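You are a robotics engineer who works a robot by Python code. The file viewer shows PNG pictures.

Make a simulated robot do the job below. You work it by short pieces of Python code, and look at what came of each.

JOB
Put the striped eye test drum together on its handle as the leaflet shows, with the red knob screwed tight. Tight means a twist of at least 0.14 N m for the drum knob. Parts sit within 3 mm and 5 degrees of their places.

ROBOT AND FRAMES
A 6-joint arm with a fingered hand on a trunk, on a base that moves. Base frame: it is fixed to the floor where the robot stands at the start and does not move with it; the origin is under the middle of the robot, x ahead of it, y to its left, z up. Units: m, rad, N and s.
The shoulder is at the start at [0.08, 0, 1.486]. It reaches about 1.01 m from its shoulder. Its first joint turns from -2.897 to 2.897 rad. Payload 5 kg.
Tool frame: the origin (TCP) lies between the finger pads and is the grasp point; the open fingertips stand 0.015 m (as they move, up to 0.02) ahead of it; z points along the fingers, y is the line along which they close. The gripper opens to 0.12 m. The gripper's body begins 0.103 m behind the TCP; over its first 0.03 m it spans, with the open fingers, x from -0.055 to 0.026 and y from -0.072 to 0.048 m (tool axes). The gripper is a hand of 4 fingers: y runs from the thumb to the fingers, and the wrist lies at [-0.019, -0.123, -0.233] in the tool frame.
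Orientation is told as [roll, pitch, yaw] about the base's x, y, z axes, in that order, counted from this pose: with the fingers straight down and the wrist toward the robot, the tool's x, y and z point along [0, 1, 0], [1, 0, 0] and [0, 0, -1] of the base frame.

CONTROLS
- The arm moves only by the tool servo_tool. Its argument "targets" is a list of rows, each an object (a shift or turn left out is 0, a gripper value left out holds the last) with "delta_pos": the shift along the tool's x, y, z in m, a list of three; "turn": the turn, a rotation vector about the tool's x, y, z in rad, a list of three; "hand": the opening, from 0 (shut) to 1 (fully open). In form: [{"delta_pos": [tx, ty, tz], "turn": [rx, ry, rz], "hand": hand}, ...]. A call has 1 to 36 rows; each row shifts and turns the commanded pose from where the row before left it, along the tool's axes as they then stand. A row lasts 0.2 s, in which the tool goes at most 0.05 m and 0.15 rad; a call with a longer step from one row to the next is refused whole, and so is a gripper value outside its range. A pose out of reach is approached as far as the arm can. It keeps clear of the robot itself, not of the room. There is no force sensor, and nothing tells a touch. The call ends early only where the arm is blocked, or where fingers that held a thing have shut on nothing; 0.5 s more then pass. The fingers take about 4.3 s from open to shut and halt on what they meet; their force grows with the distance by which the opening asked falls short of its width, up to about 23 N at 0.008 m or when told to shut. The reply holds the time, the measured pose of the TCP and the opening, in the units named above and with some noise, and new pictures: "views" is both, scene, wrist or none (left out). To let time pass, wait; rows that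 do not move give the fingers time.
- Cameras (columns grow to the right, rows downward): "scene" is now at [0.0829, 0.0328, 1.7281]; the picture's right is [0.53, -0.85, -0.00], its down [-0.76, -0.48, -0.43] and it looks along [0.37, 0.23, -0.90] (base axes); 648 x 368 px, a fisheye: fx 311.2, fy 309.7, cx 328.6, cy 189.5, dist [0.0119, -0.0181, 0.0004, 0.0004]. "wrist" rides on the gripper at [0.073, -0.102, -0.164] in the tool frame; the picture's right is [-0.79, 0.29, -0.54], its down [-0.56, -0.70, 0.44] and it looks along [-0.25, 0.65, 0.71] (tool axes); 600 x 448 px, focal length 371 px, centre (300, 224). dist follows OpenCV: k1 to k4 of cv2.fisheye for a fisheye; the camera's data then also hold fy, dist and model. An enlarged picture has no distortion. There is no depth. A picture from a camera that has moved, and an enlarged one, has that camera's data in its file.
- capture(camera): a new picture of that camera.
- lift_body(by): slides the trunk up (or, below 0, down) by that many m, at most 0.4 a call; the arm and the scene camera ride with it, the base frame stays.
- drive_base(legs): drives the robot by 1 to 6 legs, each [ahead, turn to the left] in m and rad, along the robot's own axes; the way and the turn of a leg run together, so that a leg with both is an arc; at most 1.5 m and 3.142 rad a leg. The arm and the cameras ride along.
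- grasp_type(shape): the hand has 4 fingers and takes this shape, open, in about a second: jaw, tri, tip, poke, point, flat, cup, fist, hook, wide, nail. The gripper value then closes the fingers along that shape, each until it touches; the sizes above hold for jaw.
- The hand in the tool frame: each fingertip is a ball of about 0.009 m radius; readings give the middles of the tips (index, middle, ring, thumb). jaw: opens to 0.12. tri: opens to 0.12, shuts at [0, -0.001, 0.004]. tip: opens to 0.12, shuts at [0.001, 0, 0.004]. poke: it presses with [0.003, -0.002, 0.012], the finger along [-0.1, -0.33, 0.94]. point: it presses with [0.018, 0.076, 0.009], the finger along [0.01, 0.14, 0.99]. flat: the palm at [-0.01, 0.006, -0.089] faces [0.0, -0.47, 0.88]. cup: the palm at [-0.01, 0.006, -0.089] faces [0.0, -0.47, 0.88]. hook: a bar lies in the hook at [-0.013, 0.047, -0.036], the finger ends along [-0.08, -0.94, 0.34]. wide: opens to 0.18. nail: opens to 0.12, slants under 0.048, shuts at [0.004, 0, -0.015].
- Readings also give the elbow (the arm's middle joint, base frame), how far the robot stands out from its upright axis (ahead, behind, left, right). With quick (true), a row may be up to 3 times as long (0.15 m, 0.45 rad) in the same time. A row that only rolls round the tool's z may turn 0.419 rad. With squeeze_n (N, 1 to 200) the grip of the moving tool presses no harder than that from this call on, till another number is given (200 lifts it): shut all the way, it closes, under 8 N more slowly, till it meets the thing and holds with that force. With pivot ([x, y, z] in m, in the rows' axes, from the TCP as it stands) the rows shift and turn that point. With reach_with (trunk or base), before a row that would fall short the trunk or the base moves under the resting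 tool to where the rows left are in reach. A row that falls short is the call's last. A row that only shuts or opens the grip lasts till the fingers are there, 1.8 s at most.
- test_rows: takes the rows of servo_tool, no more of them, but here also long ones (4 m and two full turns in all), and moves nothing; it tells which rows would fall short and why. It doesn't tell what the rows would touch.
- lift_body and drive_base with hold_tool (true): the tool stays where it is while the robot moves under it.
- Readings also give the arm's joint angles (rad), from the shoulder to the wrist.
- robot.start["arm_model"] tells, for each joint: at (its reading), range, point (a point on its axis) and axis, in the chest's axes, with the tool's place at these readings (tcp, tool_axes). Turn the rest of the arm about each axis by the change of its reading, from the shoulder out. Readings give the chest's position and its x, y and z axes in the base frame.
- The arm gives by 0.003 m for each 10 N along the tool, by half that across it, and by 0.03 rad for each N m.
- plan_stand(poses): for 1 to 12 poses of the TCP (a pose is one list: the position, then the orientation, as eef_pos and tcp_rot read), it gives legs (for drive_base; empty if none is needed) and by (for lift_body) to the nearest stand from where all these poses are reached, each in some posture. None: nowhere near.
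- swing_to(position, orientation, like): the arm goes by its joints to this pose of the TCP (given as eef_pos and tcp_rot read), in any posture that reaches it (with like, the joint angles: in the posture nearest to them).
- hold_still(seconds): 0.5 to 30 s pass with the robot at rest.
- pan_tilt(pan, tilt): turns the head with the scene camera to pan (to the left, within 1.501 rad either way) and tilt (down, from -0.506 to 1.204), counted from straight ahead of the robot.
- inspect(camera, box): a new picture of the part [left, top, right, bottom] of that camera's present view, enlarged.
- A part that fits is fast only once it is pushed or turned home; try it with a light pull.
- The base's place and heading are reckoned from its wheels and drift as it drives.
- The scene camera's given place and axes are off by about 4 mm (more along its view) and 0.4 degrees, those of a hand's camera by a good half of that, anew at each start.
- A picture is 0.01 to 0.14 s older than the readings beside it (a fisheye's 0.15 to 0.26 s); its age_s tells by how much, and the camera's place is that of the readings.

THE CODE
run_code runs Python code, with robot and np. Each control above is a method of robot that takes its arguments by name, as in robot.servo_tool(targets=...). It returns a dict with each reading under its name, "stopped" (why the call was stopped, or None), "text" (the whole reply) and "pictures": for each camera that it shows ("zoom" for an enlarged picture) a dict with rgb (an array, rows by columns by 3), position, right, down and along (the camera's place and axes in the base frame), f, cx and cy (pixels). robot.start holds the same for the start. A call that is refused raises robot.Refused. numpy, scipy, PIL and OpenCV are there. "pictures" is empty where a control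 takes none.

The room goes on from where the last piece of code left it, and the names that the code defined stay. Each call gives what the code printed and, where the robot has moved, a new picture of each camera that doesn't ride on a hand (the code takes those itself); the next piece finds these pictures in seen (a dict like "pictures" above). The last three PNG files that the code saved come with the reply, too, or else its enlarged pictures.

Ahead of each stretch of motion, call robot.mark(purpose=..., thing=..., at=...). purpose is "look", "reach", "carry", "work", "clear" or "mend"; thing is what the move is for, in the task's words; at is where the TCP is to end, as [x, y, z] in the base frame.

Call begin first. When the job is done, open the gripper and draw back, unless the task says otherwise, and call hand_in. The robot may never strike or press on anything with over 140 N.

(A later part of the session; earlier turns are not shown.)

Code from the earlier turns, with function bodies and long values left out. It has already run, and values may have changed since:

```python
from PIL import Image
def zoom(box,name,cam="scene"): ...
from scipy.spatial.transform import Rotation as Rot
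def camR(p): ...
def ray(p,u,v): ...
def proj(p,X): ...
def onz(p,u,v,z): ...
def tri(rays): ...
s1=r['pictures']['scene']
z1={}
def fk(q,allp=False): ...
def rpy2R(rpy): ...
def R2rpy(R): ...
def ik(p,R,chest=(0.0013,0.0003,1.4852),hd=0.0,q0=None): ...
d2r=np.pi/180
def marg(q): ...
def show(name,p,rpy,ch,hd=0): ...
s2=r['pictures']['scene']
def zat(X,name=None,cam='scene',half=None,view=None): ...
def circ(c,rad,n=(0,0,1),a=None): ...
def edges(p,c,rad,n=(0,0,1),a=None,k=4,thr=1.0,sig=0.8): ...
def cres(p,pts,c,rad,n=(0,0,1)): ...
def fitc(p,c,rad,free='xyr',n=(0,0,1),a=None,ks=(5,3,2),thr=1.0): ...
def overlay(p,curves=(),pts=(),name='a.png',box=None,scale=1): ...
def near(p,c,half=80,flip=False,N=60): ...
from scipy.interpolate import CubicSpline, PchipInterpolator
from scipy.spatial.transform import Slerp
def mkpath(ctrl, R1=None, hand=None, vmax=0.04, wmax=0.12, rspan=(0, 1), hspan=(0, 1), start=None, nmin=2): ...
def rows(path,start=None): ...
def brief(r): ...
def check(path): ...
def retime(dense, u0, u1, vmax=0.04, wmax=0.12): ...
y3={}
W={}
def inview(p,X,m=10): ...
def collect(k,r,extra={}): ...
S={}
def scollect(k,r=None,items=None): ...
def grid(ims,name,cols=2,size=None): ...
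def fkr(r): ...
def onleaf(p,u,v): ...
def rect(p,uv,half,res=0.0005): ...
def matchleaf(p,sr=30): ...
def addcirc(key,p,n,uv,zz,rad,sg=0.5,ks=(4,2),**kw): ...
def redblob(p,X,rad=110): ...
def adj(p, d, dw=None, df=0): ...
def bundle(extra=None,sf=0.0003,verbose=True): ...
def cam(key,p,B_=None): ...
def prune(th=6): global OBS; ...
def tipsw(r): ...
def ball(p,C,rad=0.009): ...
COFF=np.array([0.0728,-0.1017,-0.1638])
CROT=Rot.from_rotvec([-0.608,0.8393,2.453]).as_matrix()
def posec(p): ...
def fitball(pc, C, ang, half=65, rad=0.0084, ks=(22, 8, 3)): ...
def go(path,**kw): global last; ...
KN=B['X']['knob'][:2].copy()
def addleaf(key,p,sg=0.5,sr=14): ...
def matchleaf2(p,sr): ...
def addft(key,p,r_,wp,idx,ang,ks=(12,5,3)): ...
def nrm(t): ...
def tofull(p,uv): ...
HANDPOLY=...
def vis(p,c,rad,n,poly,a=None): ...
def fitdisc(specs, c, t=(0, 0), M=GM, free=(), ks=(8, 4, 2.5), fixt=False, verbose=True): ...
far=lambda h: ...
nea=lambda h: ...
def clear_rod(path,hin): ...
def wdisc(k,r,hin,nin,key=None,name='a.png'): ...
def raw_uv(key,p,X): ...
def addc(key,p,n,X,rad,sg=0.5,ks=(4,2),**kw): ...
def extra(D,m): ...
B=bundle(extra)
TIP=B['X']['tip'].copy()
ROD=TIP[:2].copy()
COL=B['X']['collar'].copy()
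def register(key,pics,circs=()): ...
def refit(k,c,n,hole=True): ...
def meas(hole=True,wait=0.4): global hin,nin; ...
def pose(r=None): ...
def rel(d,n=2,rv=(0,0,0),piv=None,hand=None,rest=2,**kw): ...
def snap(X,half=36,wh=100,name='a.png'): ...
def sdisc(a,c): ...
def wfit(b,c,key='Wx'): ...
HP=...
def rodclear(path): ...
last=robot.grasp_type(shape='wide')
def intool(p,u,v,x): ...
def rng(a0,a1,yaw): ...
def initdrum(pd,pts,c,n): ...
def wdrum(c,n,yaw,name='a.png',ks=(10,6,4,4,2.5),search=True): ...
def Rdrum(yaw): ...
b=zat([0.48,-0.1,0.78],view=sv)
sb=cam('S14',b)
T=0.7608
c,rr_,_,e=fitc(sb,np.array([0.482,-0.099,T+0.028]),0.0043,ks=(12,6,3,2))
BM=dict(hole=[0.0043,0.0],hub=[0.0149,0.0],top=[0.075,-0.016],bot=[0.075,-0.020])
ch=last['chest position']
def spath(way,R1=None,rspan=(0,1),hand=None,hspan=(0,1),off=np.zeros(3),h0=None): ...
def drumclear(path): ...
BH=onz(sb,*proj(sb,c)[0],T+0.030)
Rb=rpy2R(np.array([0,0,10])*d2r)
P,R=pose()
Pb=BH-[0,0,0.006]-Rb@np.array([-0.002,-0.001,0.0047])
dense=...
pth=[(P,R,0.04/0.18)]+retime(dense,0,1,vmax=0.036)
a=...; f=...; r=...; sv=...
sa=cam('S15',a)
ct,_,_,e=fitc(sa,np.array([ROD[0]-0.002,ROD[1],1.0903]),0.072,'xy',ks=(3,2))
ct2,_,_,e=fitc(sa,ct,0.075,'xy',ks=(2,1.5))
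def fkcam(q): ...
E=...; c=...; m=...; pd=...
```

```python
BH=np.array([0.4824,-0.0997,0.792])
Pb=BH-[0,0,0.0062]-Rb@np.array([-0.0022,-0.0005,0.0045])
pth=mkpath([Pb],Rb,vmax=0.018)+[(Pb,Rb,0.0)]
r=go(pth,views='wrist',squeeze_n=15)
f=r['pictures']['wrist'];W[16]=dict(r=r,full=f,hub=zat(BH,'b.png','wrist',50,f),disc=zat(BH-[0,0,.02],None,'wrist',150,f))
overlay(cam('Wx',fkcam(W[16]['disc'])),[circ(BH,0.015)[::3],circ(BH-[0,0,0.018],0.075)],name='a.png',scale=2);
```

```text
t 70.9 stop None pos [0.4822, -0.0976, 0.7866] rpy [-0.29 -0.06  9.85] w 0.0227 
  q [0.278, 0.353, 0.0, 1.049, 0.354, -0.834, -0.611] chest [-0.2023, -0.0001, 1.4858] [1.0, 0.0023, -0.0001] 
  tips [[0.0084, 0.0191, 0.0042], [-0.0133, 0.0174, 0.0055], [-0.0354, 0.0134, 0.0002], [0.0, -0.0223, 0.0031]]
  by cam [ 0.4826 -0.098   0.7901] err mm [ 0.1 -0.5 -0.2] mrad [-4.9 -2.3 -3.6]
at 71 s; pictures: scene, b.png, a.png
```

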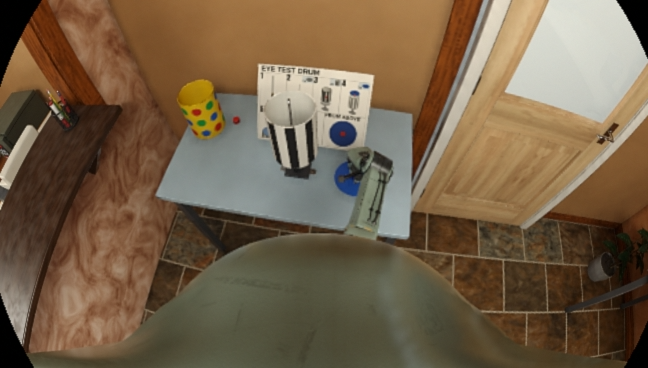

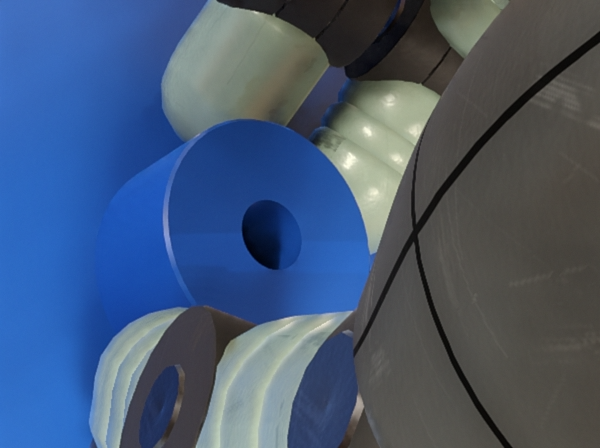

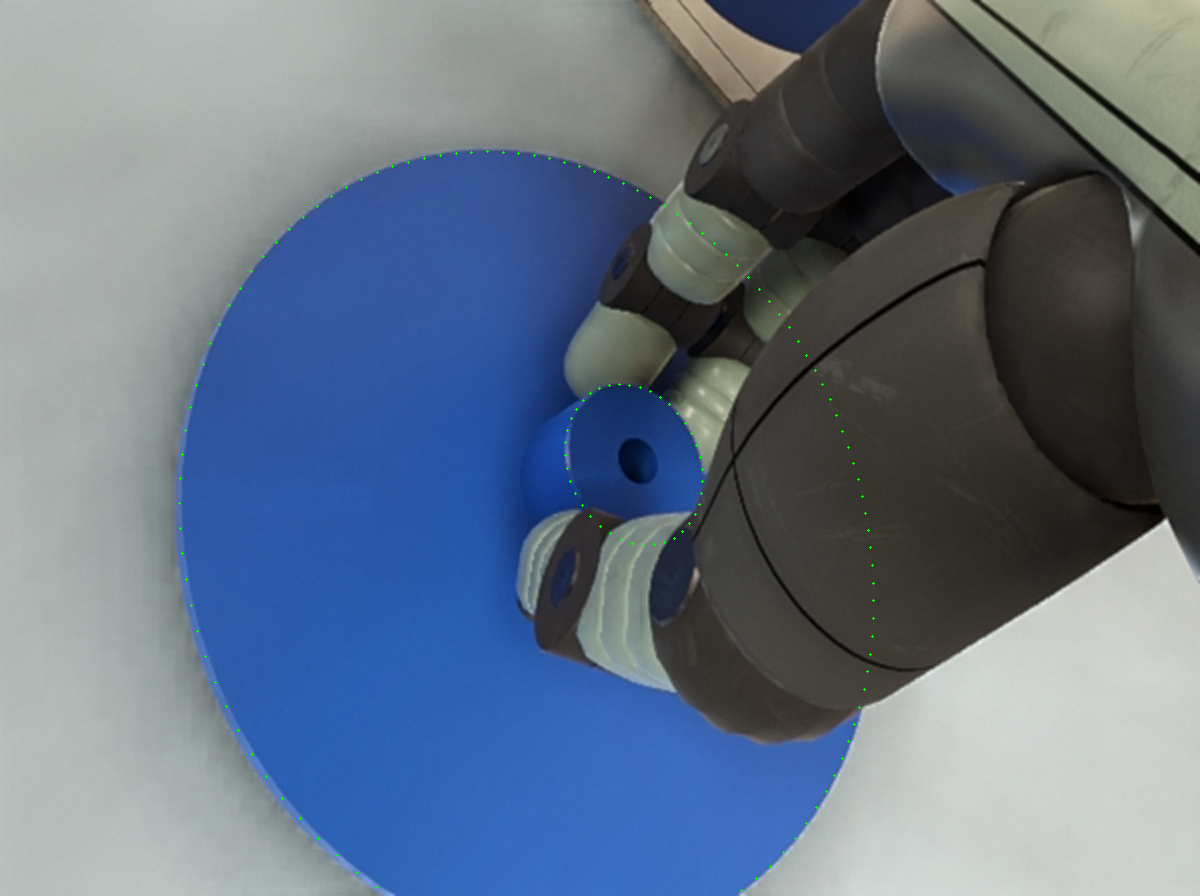

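```python
BM=dict(hole=[0.00432,0.0],hub=[0.0148,0.0],top=[0.075,-0.018],bot=[0.075,-0.022])
HP2=tofull(W[16]['disc'],np.array([[550,370],[600,240],[640,170],[720,80],[880,-10],[1500,-10],[1500,520],[1150,540],[870,720],[770,760],[690,730],[650,700],[520,670],[500,600],[510,530],[560,505],[690,500],[715,450],[690,390],[600,375]])/2).astype(np.float32)
def wblue(c,n,free=(),fixt=False,name='a.png',k=None):
    f=robot.capture(camera='wrist')['pictures']['wrist'];h_=zat(c,None,'wrist',50,f);d_=zat(c-0.02*n,None,'wrist',150,f)
    if k: W[k]=dict(r=last,full=f,hub=h_,disc=d_)
    ph=cam('Wx',fkcam(h_));pd=cam('Wx',fkcam(d_));c0=fitc(ph,c,0.0043,'xy',n=n,ks=(22,10,4))[0]
    c,t,m,E=fitdisc([(ph,'hole',None,None,2),(pd,'top',far(118),HP2,1),(pd,'bot',nea(42),HP2,1)],c0,n[:2]/n[2],M=BM,free=free,fixt=fixt,ks=(6,4,4,4,2.5));n=nrm(t)
    overlay(pd,[circ(c+n*m[q][1],m[q][0],n)[::3] for q in m],E[1:],scale=2,name=name)
    P,R=pose();print('in hand',np.round(R.T@(c-P)*1e3,2),np.round((R.T@n)[:2]/d2r,2));return c,n,m
c,n,m=wblue(BH,np.array([0,0,1.]),free=[('top',1),('bot',1)],fixt=True)
c,n,_=wblue(c,n)
P,R=pose();bin_=R.T@(c-P);bn=R.T@np.array([0,0,1.])
def Rlevel(yaw,nn):
    R=rpy2R(np.array([0,0,yaw])*d2r);return Rot.from_rotvec(np.cross(R@nn,[0,0,1])).as_matrix()@R
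robot.mark(purpose="carry", thing="blue disc", at=[*ROD,1.11])
dense=spath([c+[0,0,0.12],c+[0.002,0.002,0.27],[0.49,-0.07,1.16],[0.503,0.0,1.205],[0.514,0.075,1.203],[*ROD,1.176]],Rlevel(55,bn),rspan=(0.2,0.9),off=bin_)
check(dense[::5]);print(min(np.hypot(max(np.linalg.norm((p_+Q@bin_)[:2]-ROD)-0.15,0),max((p_+Q@bin_)[2]-0.03-1.09,0)) for p_,Q,_ in dense),drumclear(dense[::6]))
r=go(retime(dense,0,0.38,vmax=0.036))
P,R=pose();c,n,_=wblue(P+R@bin_,R@bn)
```

```text
c [ 0.4825 -0.0997  0.7925] tilt deg [-0.  0.] free [-17.65 -17.58] [(180, 0.07), (51, 0.09), (80, 0.07)]
in hand [-1.68 -0.38 -2.32] [-0.3   0.08]
c [ 0.4828 -0.0998  0.7921] tilt deg [-0.95  0.52] free [] [(180, 0.09), (52, 0.53), (91, 0.74)]
in hand [-1.86 -0.13 -1.93] [ 0.38 -0.77]
rows 30 maxerr 0.0000 minmarg 0.04 maxdq 0.08 q end [ 0.03  0.76  0.    1.57  0.55 -1.87 -0.7 ]
0.04402015866936528 [0.092 0.092 0.092 0.092 0.092 0.092 0.092 0.091 0.089 0.087 0.086 0.089 0.091 0.085 0.076 0.071 0.072 0.075 0.083 0.092 0.095 0.095 0.094 0.093 0.082]
t 73.1 stop None pos [0.4822, -0.0979, 1.0087] rpy [ 0.11 -0.11 17.42] w 0.0188 
  q [0.307, 0.401, 0.0, 1.627, 0.356, -1.477, -0.543] chest [-0.202, -0.0, 1.4858] [1.0, 0.0023, -0.0003] 
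  tips [[0.0077, 0.0181, 0.0054], [-0.0133, 0.0174, 0.0055], [-0.0361, 0.011, -0.0001], [0.0, -0.0223, 0.0031]]
  by cam [ 0.4831 -0.0984  1.01  ] err mm [-0.3 -1.2  0. ] mrad [ 5.7 -1.   2.5]
c [ 0.4836 -0.1004  1.0113] tilt deg [ 0.42 -1.55] free [] [(180, 0.1), (50, 0.39), (99, 0.14)]
in hand [-2.06 -0.08 -1.31] [-1.61  0.17]
at 73 s; pictures: scene, a.png
```

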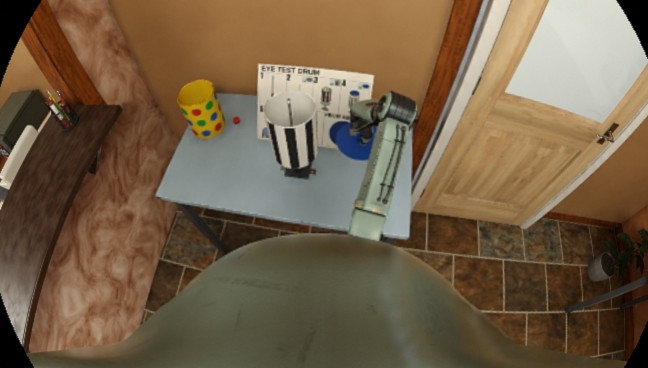

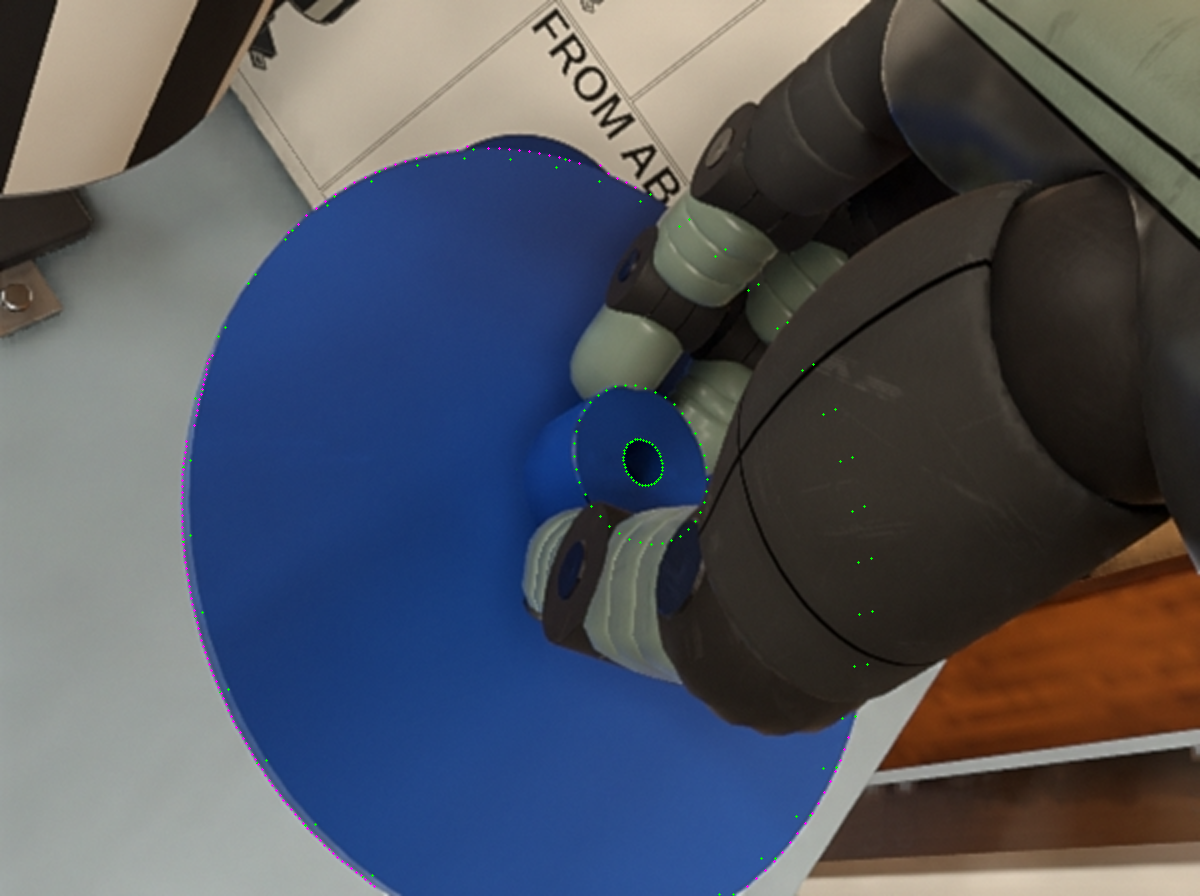

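```python
bin_=R.T@(c-P);bn=R.T@n
RODF=np.array([0.5189,0.1068])
dense=spath([c+[0.003,0.003,0.07],[0.496,-0.07,1.155],[0.512,0.0,1.192],[0.518,0.075,1.192],[*RODF,1.171]],Rlevel(55,bn),rspan=(0.0,0.92),off=bin_)
pth=retime(dense,0,1,vmax=0.032);pth+=[pth[-1]];check(pth)
tr=robot.test_rows(targets=rows(pth))['text'];print(tr)
if tr.startswith('every'):
    r=go(pth)
    P,R=pose();c,n,_=wblue(P+R@bin_,R@bn,k=17)
    def sblue(k,c,n,name='b.png',hole=True):
        scollect(k,items=dict(disc=(c-0.015*n,36),hub=(c,27),base=([*ROD,0.93],42),yel=([0.75,0.45,0.85],38)));sk='S%d'%k
        register(sk,[S[k]['disc'],S[k]['base']]);sh=cam(sk,S[k]['hub']);sd=cam(sk,S[k]['disc'])
        cs,ts,m,E=fitdisc([(sh,'hole' if hole else 'hub',None,None,1),(sd,'top',lambda p,c:near(p,c,0,True,1)[0]+np.r_[np.linspace(-92,-60,30),np.linspace(30,92,60)]*d2r,None,1),(sd,'bot',nea(80),None,1)],c,n[:2]/n[2],M=BM,ks=(8,4,4,2.5))
        overlay(sd,[circ(cs+nrm(ts)*m[q][1],m[q][0],nrm(ts))[::3] for q in m],E[1:],scale=1.6,name=name);return cs,nrm(ts),sh
    cs,ns,sh=sblue(17,c,n)
    print('wrist',(c-0.03*n-TIP)*1e3,'scene',(cs-0.03*ns-TIP)*1e3,'scene at wrist z',(onz(sh,*proj(sh,cs)[0],c[2])-0.03*ns-TIP)*1e3)
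```

```text
rows 14 maxerr 0.0000 minmarg 0.10 maxdq 0.08 q end [ 0.    0.72  0.    1.57  0.52 -1.83 -0.71]
every row is in reach
fingertips at the last pose, as now bent (base frame): [[0.521, 0.127, 1.162], [0.538, 0.114, 1.162], [0.552, 0.097, 1.168], [0.505, 0.09, 1.164]]
t 76.0 stop None pos [0.5177, 0.1073, 1.1677] rpy [-1.43  0.   54.95] w 0.0188 
  q [0.003, 0.724, 0.0, 1.564, 0.522, -1.824, -0.714] chest [-0.2017, -0.0004, 1.4846] [1.0, 0.0023, -0.0004] 
  tips [[0.0077, 0.0181, 0.0054], [-0.0133, 0.0174, 0.0055], [-0.0361, 0.011, -0.0001], [0.0, -0.0223, 0.0031]]
  by cam [0.5183 0.1088 1.1673] err mm [ 1.   0.7 -2.4] mrad [ 0.7  2.9 -0.6]
c [0.5196 0.1075 1.1689] tilt deg [0.53 0.12] free [] [(180, 0.09), (50, 0.11), (103, 0.07)]
in hand [-1.91 -0.31 -1.64] [-1.82  0.5 ]
S17 3 dv [-0.02 -0.   -0.   -0.16  0.03  0.1 ] res 0.26
c [0.5191 0.1051 1.1709] tilt deg [0.02 0.55] free [] [(180, 0.15), (66, 0.53), (88, 1.23)]
wrist [ 0.7095  0.5361 14.4564] scene [ 0.3885 -2.0258 16.4282] scene at wrist z [ 2.6056 -1.6433 14.4564]
at 76 s; pictures: scene, a.png, b.png
```

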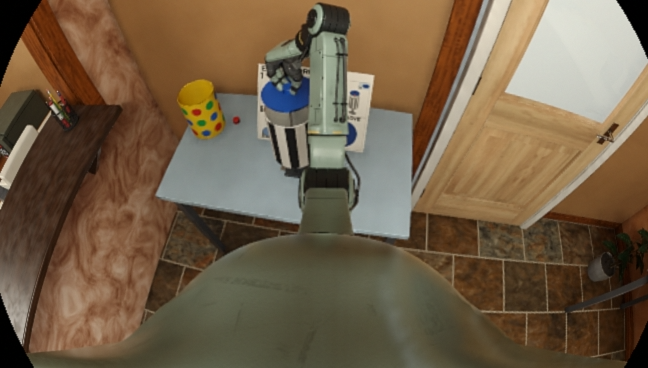

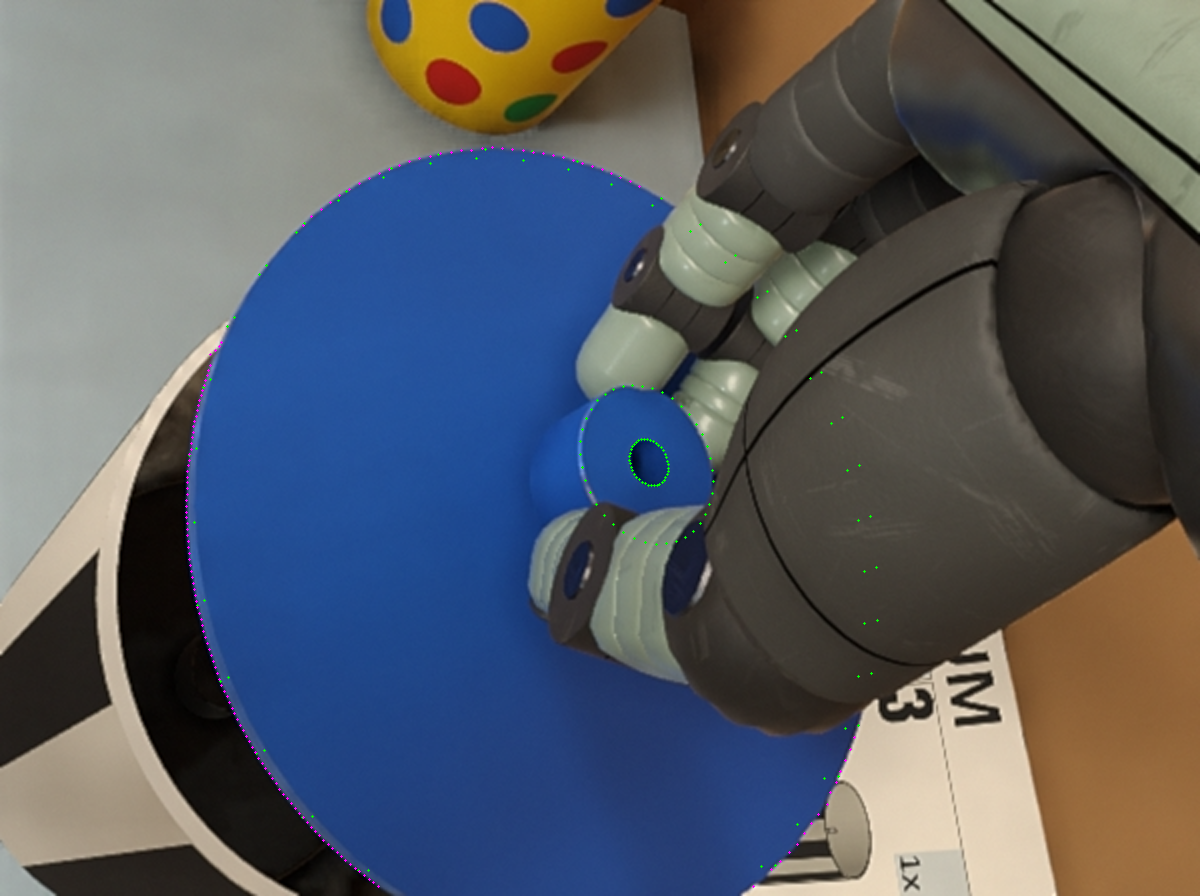

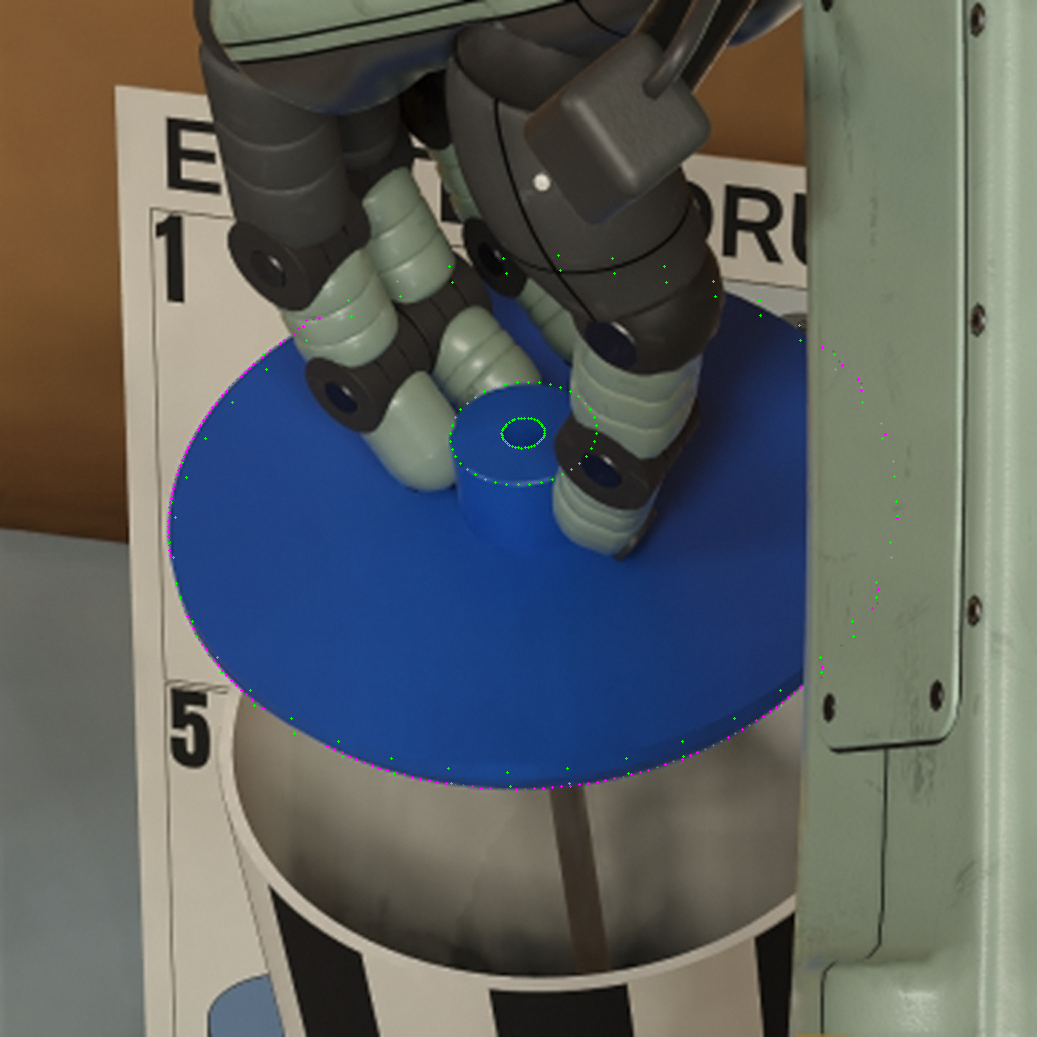

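```python
bin_=R.T@(c-P);bn=R.T@n
def still():
    global last
    last=robot.hold_still(seconds=0.5);brief(last);print('  fk',pose()[0])
def sblue(k,c,n,name='b.png',hole=True):
    scollect(k,items=dict(disc=(c-0.015*n,36),hub=(c,27),base=([*ROD,0.93],42),knob=(B['X']['knob'],27)));sk='S%d'%k
    register(sk,[S[k]['disc'],S[k]['base'],S[k]['knob']]);sh=cam(sk,S[k]['hub']);sd=cam(sk,S[k]['disc'])
    cs,ts,m,E=fitdisc([(sh,'hole' if hole else 'hub',None,None,1),(sd,'top',rng(50,90,10),None,1),(sd,'bot',rng(100,222,10),None,1)],c,n[:2]/n[2],M=BM,ks=(8,4,4,2.5))
    overlay(sd,[circ(cs+nrm(ts)*m[q][1],m[q][0],nrm(ts))[::3] for q in m],E[1:],scale=1.6,name=name);return cs,nrm(ts),sh
still()
P,R=pose();c,n,_=wblue(P+R@bin_,R@bn,k=18,name=None);cs,ns,sh=sblue(18,c,n)
print('wrist',(c-0.03*n-TIP)*1e3,'scene',(cs-0.03*ns-TIP)*1e3,'scene at wrist z',(onz(sh,*proj(sh,cs)[0],c[2])-0.03*ns-TIP)*1e3)
# the drum's rim by both cameras, as a common reference
pd=cam('Wx',fkcam(W[18]['disc']));sd=cam('S18',S[18]['disc'])
print('rim by wrist',fitc(pd,ct,0.072,'xy',a=near(pd,ct,35),ks=(5,3,2))[0],fitc(pd,ct,0.075,'xy',a=near(pd,ct,35),ks=(4,3,2))[0],'by scene',fitc(sd,ct,0.072,'xy',a=(10+np.linspace(90,220,80))*d2r,ks=(3,2))[0],fitc(sd,ct,0.075,'xy',a=(10+np.linspace(90,220,80))*d2r,ks=(3,2))[0])
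```

```text
t 76.5 stop None pos [0.5176, 0.1073, 1.1678] rpy [-1.49 -0.17 55.  ] w 0.0188 
  q [0.005, 0.723, 0.0, 1.566, 0.524, -1.824, -0.716] chest [-0.2018, -0.0003, 1.4846] [1.0, 0.0024, -0.0004] 
  tips [[0.0077, 0.0181, 0.0054], [-0.0133, 0.0174, 0.0055], [-0.0361, 0.011, -0.0001], [0.0, -0.0223, 0.0031]]
  fk [0.5181 0.108  1.1674]
c [0.5194 0.1067 1.1691] tilt deg [0.51 0.02] free [] [(180, 0.1), (51, 0.13), (103, 0.09)]
in hand [-1.92 -0.32 -1.66] [-1.92  0.52]
S18 3 dv [ 0.01 -0.05 -0.02 -0.27  0.01 -0.11] res 0.17
c [0.5195 0.1066 1.1687] tilt deg [-0.29  0.21] free [] [(180, 0.14), (80, 0.33), (76, 1.21)]
wrist [ 0.4963 -0.1794 14.6585] scene [ 0.9529 -0.3239 14.1807] scene at wrist z [ 0.418  -0.4174 14.6579]
rim by wrist [0.5182 0.1063 1.0903] [0.5178 0.1063 1.0903] by scene [0.5179 0.1061 1.0903] [0.5172 0.1059 1.0903]
at 76 s; pictures: scene, b.png
```

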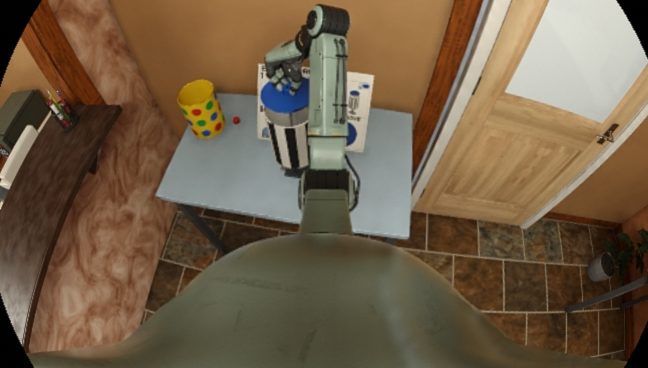

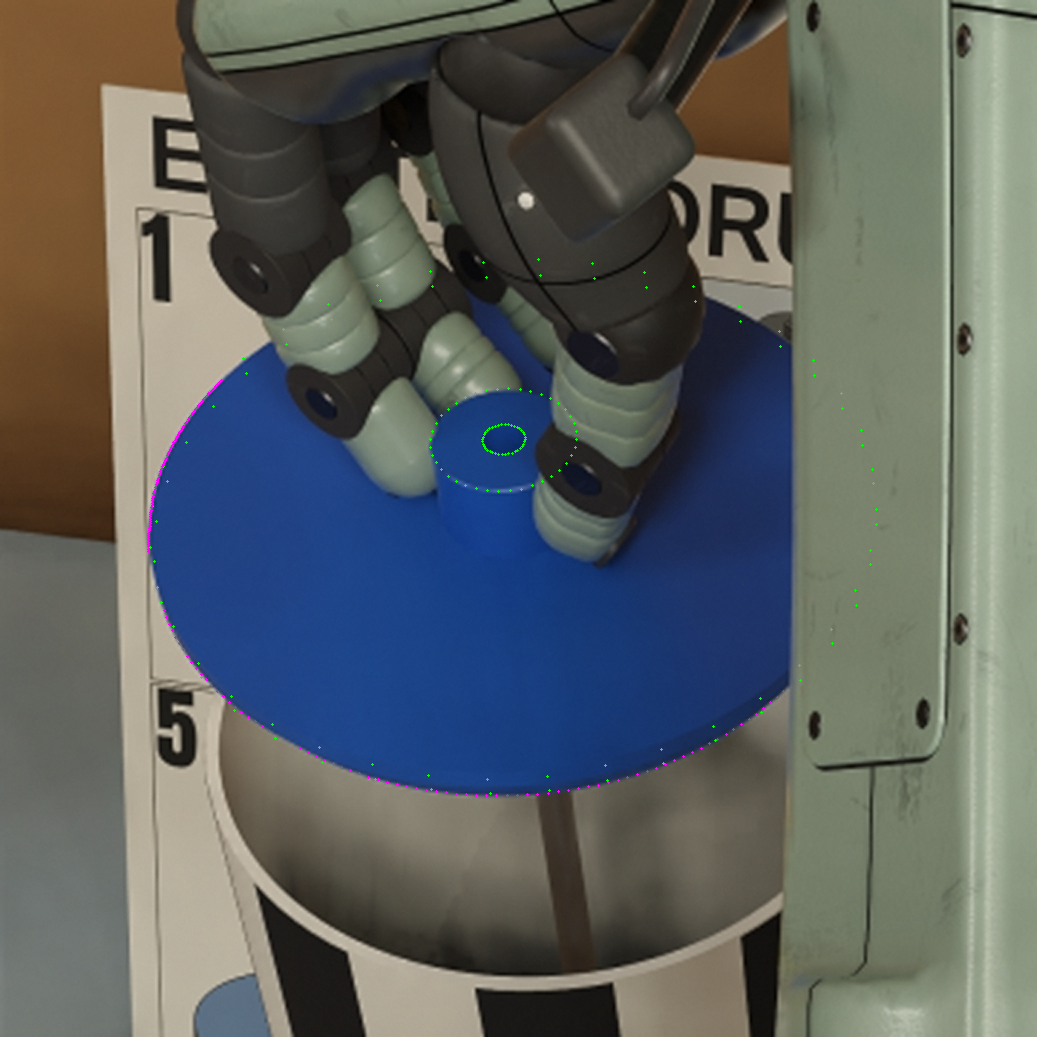

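```python
bin_=R.T@(c-P);bn=R.T@n
r=go([(P+[-0.0002,0.0005,-z_],R,None) for z_ in(0.004,0.009,0.013,0.016,0.0195,0.023,0.023,0.023)])
P,R=pose();c,n,_=wblue(P+R@bin_,R@bn,k=19,name=None);cs,ns,sh=sblue(19,c,n)
print('wrist',(c-0.03*n-TIP)*1e3,'scene at wrist z',(onz(sh,*proj(sh,cs)[0],c[2])-0.03*ns-TIP)*1e3)
```

```text
t 78.1 stop None pos [0.5179, 0.1077, 1.1438] rpy [-1.49 -0.17 55.  ] w 0.0186 
  q [0.003, 0.693, 0.0, 1.548, 0.517, -1.782, -0.738] chest [-0.2019, -0.0003, 1.4846] [1.0, 0.0023, -0.0003] 
  tips [[0.0077, 0.0181, 0.0054], [-0.0133, 0.0174, 0.0055], [-0.0361, 0.011, -0.0001], [0.0, -0.0223, 0.0031]]
  by cam [0.5184 0.109  1.1449] err mm [0.5 0.5 0.5] mrad [-0.   0.8 -1.1]
c [0.5197 0.1077 1.1466] tilt deg [0.73 0.02] free [] [(180, 0.08), (49, 0.08), (102, 0.1)]
in hand [-1.93 -0.34 -1.63] [-2.07  0.61]
S19 1 dv [ 0.   -0.05 -0.02 -0.16  0.06 -0.18] res 0.04
c [0.5187 0.1074 1.1466] tilt deg [0.21 0.21] free [] [(180, 0.15), (80, 0.17), (73, 1.09)]
wrist [ 0.7006  0.8221 -7.9021] scene at wrist z [-0.0646  0.4448 -7.9041]
at 78 s; pictures: scene, b.png
```

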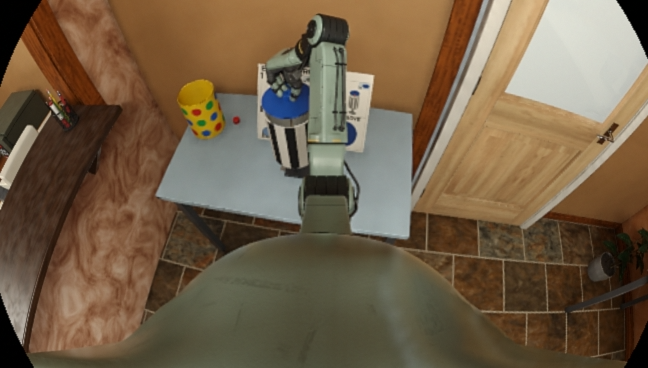

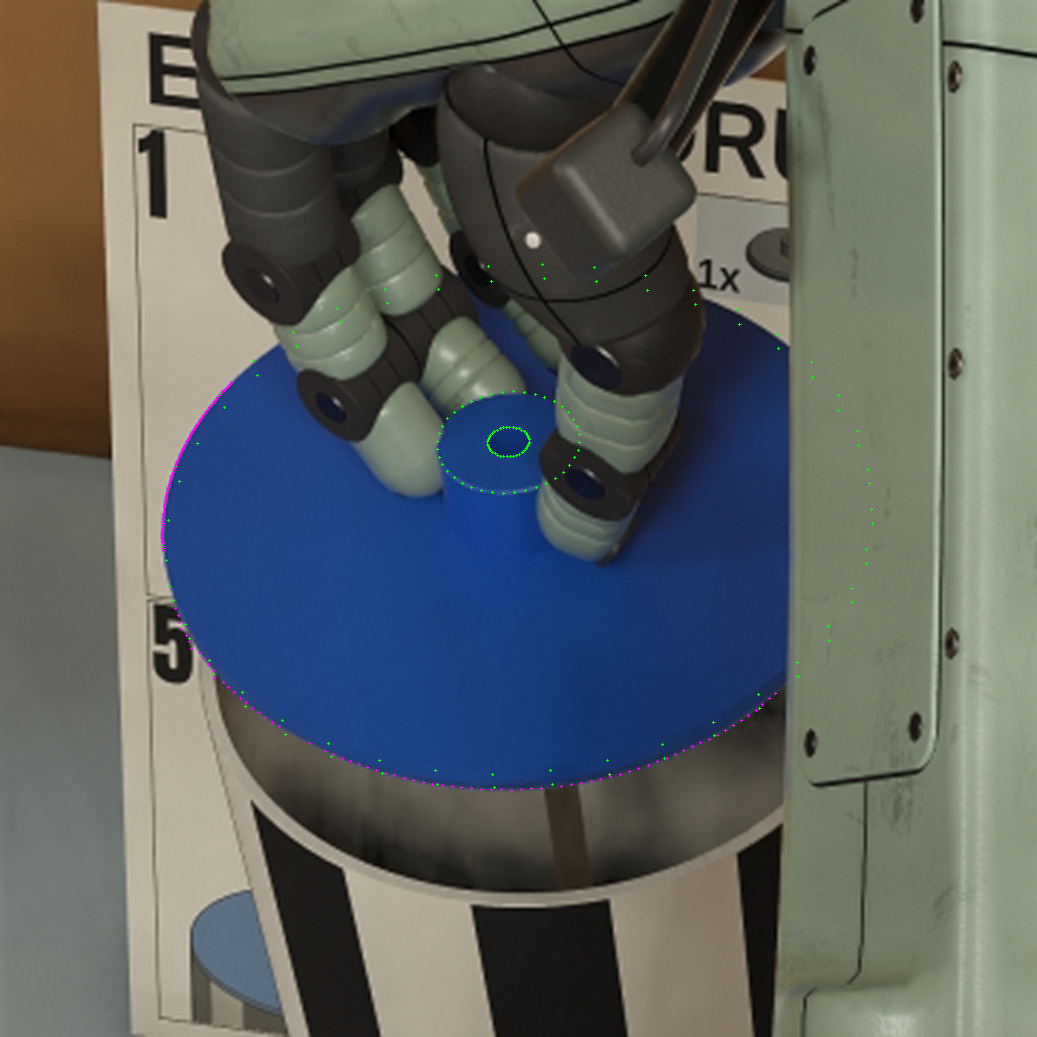

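```python
r=go([(P+[-0.0008*min(1,z_/0.02),-0.0006*min(1,z_/0.02),-z_],R,None) for z_ in(0.005,0.013,0.021,0.027,0.031,0.034,0.036,0.036,0.036)])
P,R=pose();c=P+R@bin_;print('hub top by fk',c)
f=robot.capture(camera='wrist')['pictures']['wrist'];W[20]=dict(r=last,full=f,hub=zat(c,None,'wrist',50,f),disc=zat(c-[0,0,.02],None,'wrist',150,f))
pd=cam('Wx',fkcam(W[20]['disc']));ph=cam('Wx',fkcam(W[20]['hub']))
cw,tw,_,E=fitdisc([(ph,'hub',None,HP2,3),(pd,'top',far(118),HP2,1),(pd,'bot',nea(42),HP2,1)],c,M=BM,ks=(6,4,4,4,2.5));print('in hand',R.T@(cw-P)*1e3)
scollect(20,items=dict(disc=(c-[0,0,0.04],40)))
grid([S[20]['disc']['rgb'],pd['rgb'],ph['rgb']],'a.png',2)
```

```text
t 80.0 stop None pos [0.5168, 0.109, 1.1096] rpy [-1.49 -0.17 55.  ] w 0.0174 
  q [0.003, 0.646, 0.0, 1.52, 0.511, -1.717, -0.775] chest [-0.2022, -0.0004, 1.4846] [1.0, 0.0023, -0.0001] 
  tips [[0.0077, 0.0181, 0.0054], [-0.015, 0.0177, 0.0051], [-0.0361, 0.011, -0.0001], [-0.001, -0.0214, 0.0045]]
  by cam [0.5169 0.1091 1.1095] err mm [-0.7  0.6  0.6] mrad [0.6 0.3 0.2]
hub top by fk [0.5182 0.1078 1.1112]
c [0.5179 0.1073 1.1113] tilt deg [-0.83 -0.22] free [] [(99, 0.12), (49, 0.19), (92, 1.35)]
in hand [-1.9343 -0.9058 -1.7851]
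at 80 s; pictures: scene, a.png
```

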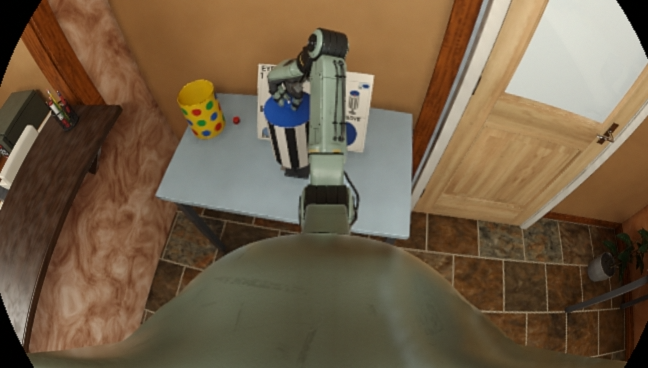

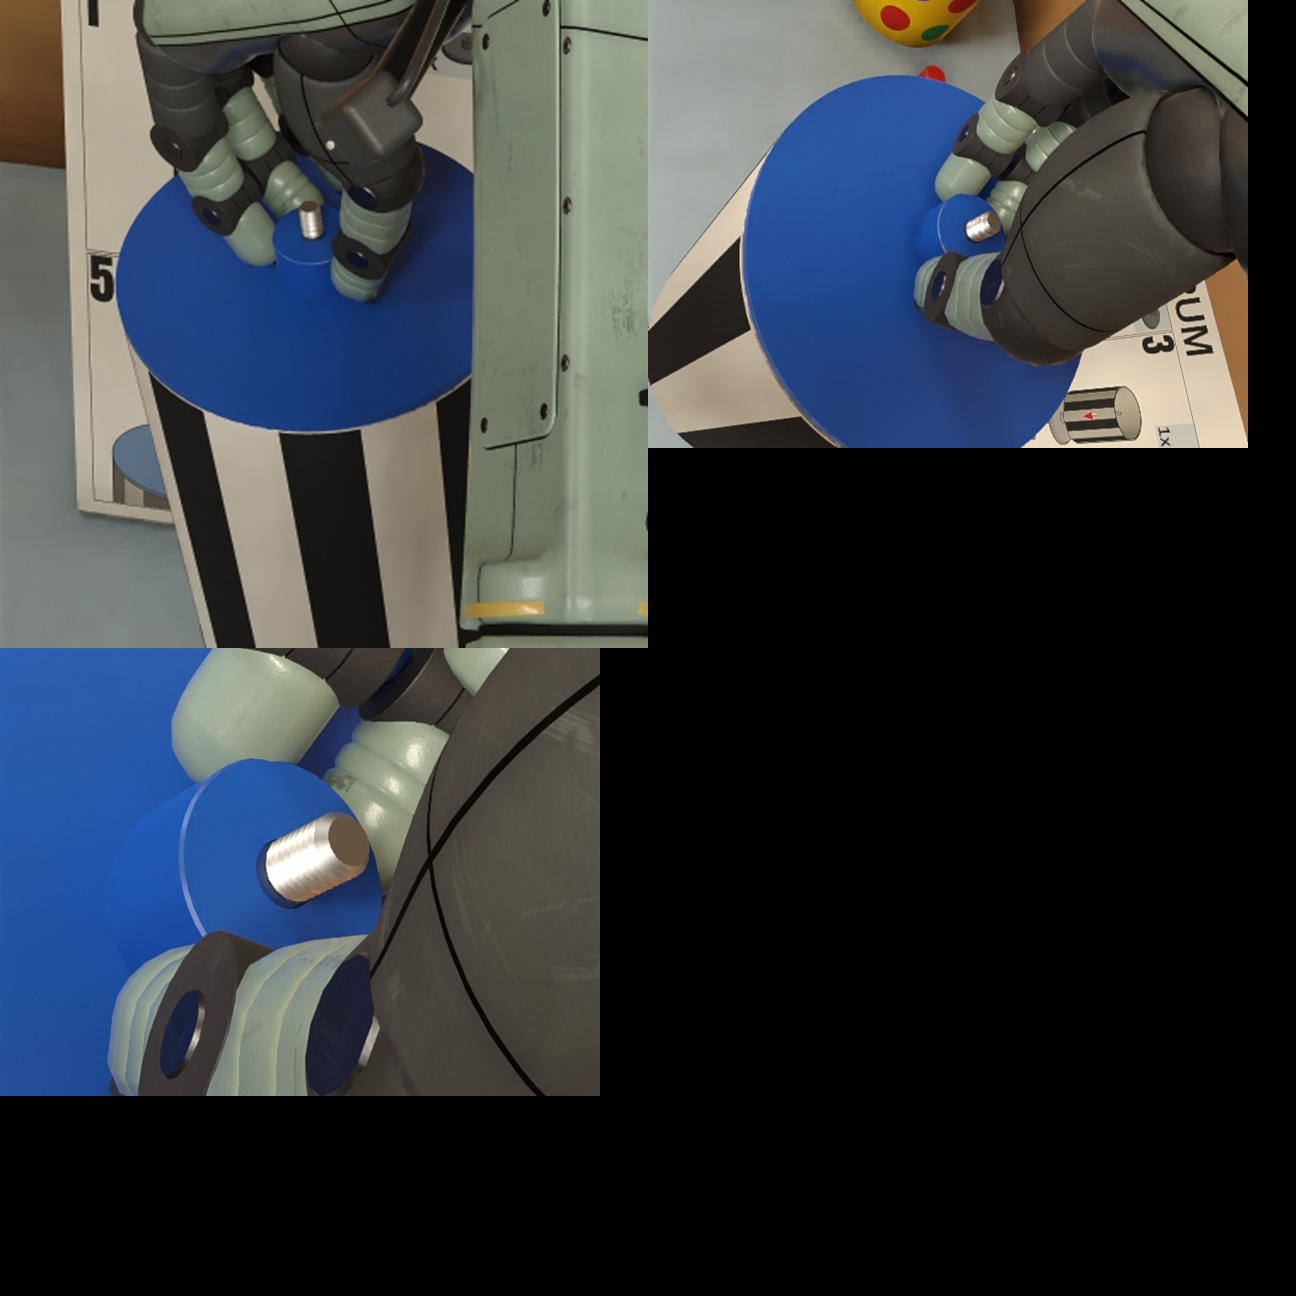

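```python
sy=cam('S3',y3['yel']);pw_=cam('W2',W[2]['full'])
YT=onz(cam('A1',z1['yel']),271,238,0.9608);YT=fitc(sy,YT,0.075,'xy',ks=(10,5,3,2))[0];print('yellow',YT)
print('desk corner',tri([ray(cam('S3',s2),122,105),ray(cam('A1',s1),88,147)]))
s0=robot.start['pictures']['scene']
for u,v in [(400,211),(310,228),(260,240),(210,235),(170,222),(130,203)]:
    o,d=ray(s0,u,v);print('occl az',round(np.degrees(np.arctan2(d[1],d[0]))),'zen',round(np.degrees(np.arccos(-d[2]))))
def yawrange(ch,hd,m=0.04):
    az=np.degrees(np.arctan2(ROD[1]-ch[1]-0.08*np.sin(hd),ROD[0]-ch[0]-0.08*np.cos(hd)));out=[]
    for sg in(1,-1):
        q=None;y=az-8
        while True:
            q1,e=ik([*ROD,1.135],rpy2R([0,0,y*d2r]),ch,hd,q)
            if e>1e-4 or marg(q1)<m or abs(y)>200: break
            q=q1;y+=sg*4
        out.append(round(y-sg*4))
    return out
for L,th in [(0.16,55),(0.14,55),(0.17,45),(0.15,65),(0.2,70),(0,0.01)]:
    t=th*d2r;bx,by=-0.202+L/t*np.sin(t),L/t*(1-np.cos(t));sh_=np.array([bx+0.08*np.cos(t),by+0.08*np.sin(t)])
    print(L,th,'shoulder',sh_,'rod dist',np.linalg.norm(ROD-sh_),'yaw',yawrange((bx,by,1.555),t))
    for cz in(1.22,1.16):
      for yaw in(0,10):
        q,e=ik([*KN,0.777],rpy2R([0,0,yaw*d2r]),(bx,by,cz),t);pts=fk(q,True)[2]@Rot.from_euler('z',t).as_matrix().T+[bx,by,cz];dd=pts[4,:2]-sh_;dd/=np.linalg.norm(dd)
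        print('   ',cz,yaw,round(e,3),np.round(q,2),'elbow',np.round(pts[2],2),'line to rod',round(dd[1]*(ROD-sh_)[0]-dd[0]*(ROD-sh_)[1],3))
```

```text
Traceback (most recent call last):
  File "code66", line 2, in <module>
    sy=cam('S3',y3['yel']);pw_=cam('W2',W[2]['full'])
                ~~^^^^^^^
KeyError: 'yel'
at 80 s; pictures: none, as the robot has not moved
```

```python
sy=cam('S17',S[17]['yel'])
YT=onz(cam('A1',z1['yel']),271,238,0.9608);YT=fitc(cam('A1',z1['yel']),YT,0.075,'xy',ks=(10,5,3,2))[0]-[0.002,0,0];print('yellow',YT)
print('desk corner',tri([ray(cam('S3',s2),122,105),ray(cam('A1',s1),88,147)]))
s0=robot.start['pictures']['scene']
for u,v in [(400,211),(310,228),(260,240),(210,235),(170,222),(130,203)]:
    o,d=ray(s0,u,v);print('occl az',round(np.degrees(np.arctan2(d[1],d[0]))),'zen',round(np.degrees(np.arccos(-d[2]))))
def yawrange(ch,hd,m=0.04):
    az=np.degrees(np.arctan2(ROD[1]-ch[1]-0.08*np.sin(hd),ROD[0]-ch[0]-0.08*np.cos(hd)));out=[]
    for sg in(1,-1):
        q=None;y=az-8
        while True:
            q1,e=ik([*ROD,1.135],rpy2R([0,0,y*d2r]),ch,hd,q)
            if e>1e-4 or marg(q1)<m or abs(y)>200: break
            q=q1;y+=sg*4
        out.append(round(y-sg*4))
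    return out
for L,th in [(0.16,55),(0.14,55),(0.17,45),(0.15,65),(0.2,70),(0,0.01)]:
    t=th*d2r;bx,by=-0.202+L/t*np.sin(t),L/t*(1-np.cos(t));sh_=np.array([bx+0.08*np.cos(t),by+0.08*np.sin(t)])
    print(L,th,'shoulder',sh_,'rod dist',np.linalg.norm(ROD-sh_),'yaw',yawrange((bx,by,1.555),t))
    for cz in(1.22,1.16):
      for yaw in(0,10):
        q,e=ik([*KN,0.777],rpy2R([0,0,yaw*d2r]),(bx,by,cz),t);pts=fk(q,True)[2]@Rot.from_euler('z',t).as_matrix().T+[bx,by,cz];dd=pts[4,:2]-sh_;dd/=np.linalg.norm(dd)
        print('   ',cz,yaw,round(e,3),np.round(q,2),'elbow',np.round(pts[2],2),'line to rod',round(dd[1]*(ROD-sh_)[0]-dd[0]*(ROD-sh_)[1],3))
```

```text
yellow [0.75   0.5097 0.9608]
desk corner (array([0.5433, 0.6725, 1.1531]), [0.02179284029049816, 0.021792840290497963])
occl az 0 zen 25
occl az 43 zen 19
occl az 71 zen 20
occl az 86 zen 27
occl az 91 zen 34
occl az 94 zen 42
0.16 55 shoulder [-0.0196  0.1366] rod dist 0.5390575465221411 yaw [65, -67]
    1.22 0 0.0 [ 0.63  0.98  0.    0.66 -0.23 -1.04  0.39] elbow [0.32 0.25 1.02] line to rod 0.205
    1.22 10 0.0 [ 0.66  0.97  0.    0.68 -0.09 -1.01  0.15] elbow [0.32 0.24 1.02] line to rod 0.19
    1.16 0 0.0 [ 0.63  0.99  0.    0.82 -0.21 -1.19  0.35] elbow [0.32 0.26 0.97] line to rod 0.205
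    1.16 10 0.0 [ 0.66  0.98  0.    0.83 -0.08 -1.17  0.14] elbow [0.32 0.24 0.97] line to rod 0.19
0.14 55 shoulder [-0.0366  0.1277] rod dist 0.5556946480656239 yaw [70, -70]
    1.22 0 0.0 [ 0.62  1.14  0.    0.31 -0.27 -0.86  0.45] elbow [0.33 0.26 1.09] line to rod 0.204
    1.22 10 0.0 [ 0.65  1.11  0.    0.38 -0.11 -0.85  0.18] elbow [0.33 0.24 1.08] line to rod 0.189
    1.16 0 0.0 [ 0.62  1.08  0.    0.62 -0.23 -1.09  0.38] elbow [0.32 0.25 1.  ] line to rod 0.204
    1.16 10 0.0 [ 0.65  1.07  0.    0.64 -0.09 -1.07  0.15] elbow [0.32 0.24 1.  ] line to rod 0.189
0.17 45 shoulder [0.0076 0.12  ] rod dist 0.5112028245065059 yaw [63, -61]
    1.22 0 0.0 [ 0.41  0.88  0.    0.85 -0.24 -1.14  0.41] elbow [0.32 0.24 0.99] line to rod 0.198
    1.22 10 0.0 [ 0.45  0.88  0.    0.87 -0.11 -1.11  0.18] elbow [0.33 0.23 0.99] line to rod 0.183
    1.16 0 0.0 [ 0.41  0.91  0.    0.97 -0.23 -1.28  0.37] elbow [0.33 0.25 0.94] line to rod 0.198
    1.16 10 0.0 [ 0.45  0.91  0.    0.99 -0.1  -1.26  0.16] elbow [0.33 0.23 0.94] line to rod 0.183
0.15 65 shoulder [-0.0484  0.1488] rod dist 0.5685674996072125 yaw [72, -72]
    1.22 0 0.003 [ 0.83  1.19  0.    0.21 -0.26 -0.79  0.43] elbow [0.33 0.27 1.11] line to rod 0.211
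    1.22 10 0.002 [ 0.86  1.19  0.    0.21 -0.09 -0.76  0.15] elbow [0.33 0.26 1.11] line to rod 0.195
    1.16 0 0.0 [ 0.83  1.11  0.    0.56 -0.21 -1.06  0.35] elbow [0.32 0.26 1.02] line to rod 0.211
    1.16 10 0.0 [ 0.86  1.11  0.    0.57 -0.07 -1.04  0.12] elbow [0.32 0.25 1.01] line to rod 0.195
0.2 70 shoulder [-0.0208  0.1829] rod dist 0.5447977241155151 yaw [64, -72]
    1.22 0 0.0 [ 0.95  0.92  0.    0.79 -0.18 -1.08  0.3 ] elbow [0.31 0.28 1.  ] line to rod 0.218
    1.22 10 0.0 [ 0.98  0.91  0.    0.79 -0.04 -1.06  0.07] elbow [0.32 0.26 1.  ] line to rod 0.202
    1.16 0 0.0 [ 0.95  0.94  0.    0.92 -0.17 -1.23  0.28] elbow [0.32 0.28 0.95] line to rod 0.218
    1.16 10 0.0 [ 0.98  0.94  0.    0.92 -0.04 -1.21  0.07] elbow [0.32 0.27 0.95] line to rod 0.202
0 0.01 shoulder [-0.122  0.   ] rod dist 0.6495041601377282 yaw [121, -79]
    1.22 0 0.105 [-0.44  1.2   0.    0.21 -0.38 -0.68  0.65] elbow [0.23 0.17 1.11] line to rod 0.177
    1.22 10 0.102 [-0.42  1.2   0.    0.21 -0.24 -0.63  0.39] elbow [0.24 0.16 1.11] line to rod 0.164
    1.16 0 0.092 [-0.44  1.27  0.    0.21 -0.35 -0.75  0.61] elbow [0.24 0.17 1.08] line to rod 0.177
    1.16 10 0.089 [-0.42  1.27  0.    0.21 -0.22 -0.71  0.36] elbow [0.24 0.16 1.08] line to rod 0.164
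at 80 s; pictures: none, as the robot has not moved
```

```python
Rk=rpy2R(np.array([0,-2,15])*d2r);P,R=pose()
robot.mark(purpose="clear", thing="blue disc", at=[0.63,0.29,1.16])
dense=spath([P+[0,0.001,0.04],[0.535,0.14,1.175],[0.58,0.215,1.175],[0.63,0.29,1.16]],Rk,rspan=(0.15,1))
pth=[(P,R,0.052/0.18)]+retime(dense,0,1,vmax=0.034);pth+=[pth[-1]];check(pth)
r=go(pth,views='wrist')
scollect(21,items=dict(drum=([*ROD,1.0],48),top=([*ROD,1.10],32),tip=([*ROD,1.12],27),leafR=([0.70,-0.04,0.9],42)))
grid([S[21]['drum']['rgb'],S[21]['top']['rgb']],'a.png')
Image.fromarray(r['pictures']['wrist']['rgb']).save('b.png')
```

```text
rows 15 maxerr 0.0000 minmarg 0.21 maxdq 0.12 q end [-0.36  0.94  0.    1.08 -0.06 -1.34  0.09]
t 84.4 stop None pos [0.6295, 0.2893, 1.159] rpy [ 0.   -2.01 15.36] w 0.0513 
  q [-0.356, 0.935, 0.0, 1.082, -0.058, -1.34, 0.086] chest [-0.2015, -0.0007, 1.4845] [1.0, 0.0023, 0.0] 
  tips [[0.0084, 0.0345, 0.0055], [-0.0149, 0.0356, 0.0051], [-0.0348, 0.0357, -0.0002], [0.0002, -0.0367, 0.0043]]
  by cam [0.6305 0.2899 1.1581] err mm [ 0.5 -0.1 -1.9] mrad [1.  1.6 4.5]
at 84 s; pictures: scene, a.png, b.png
```

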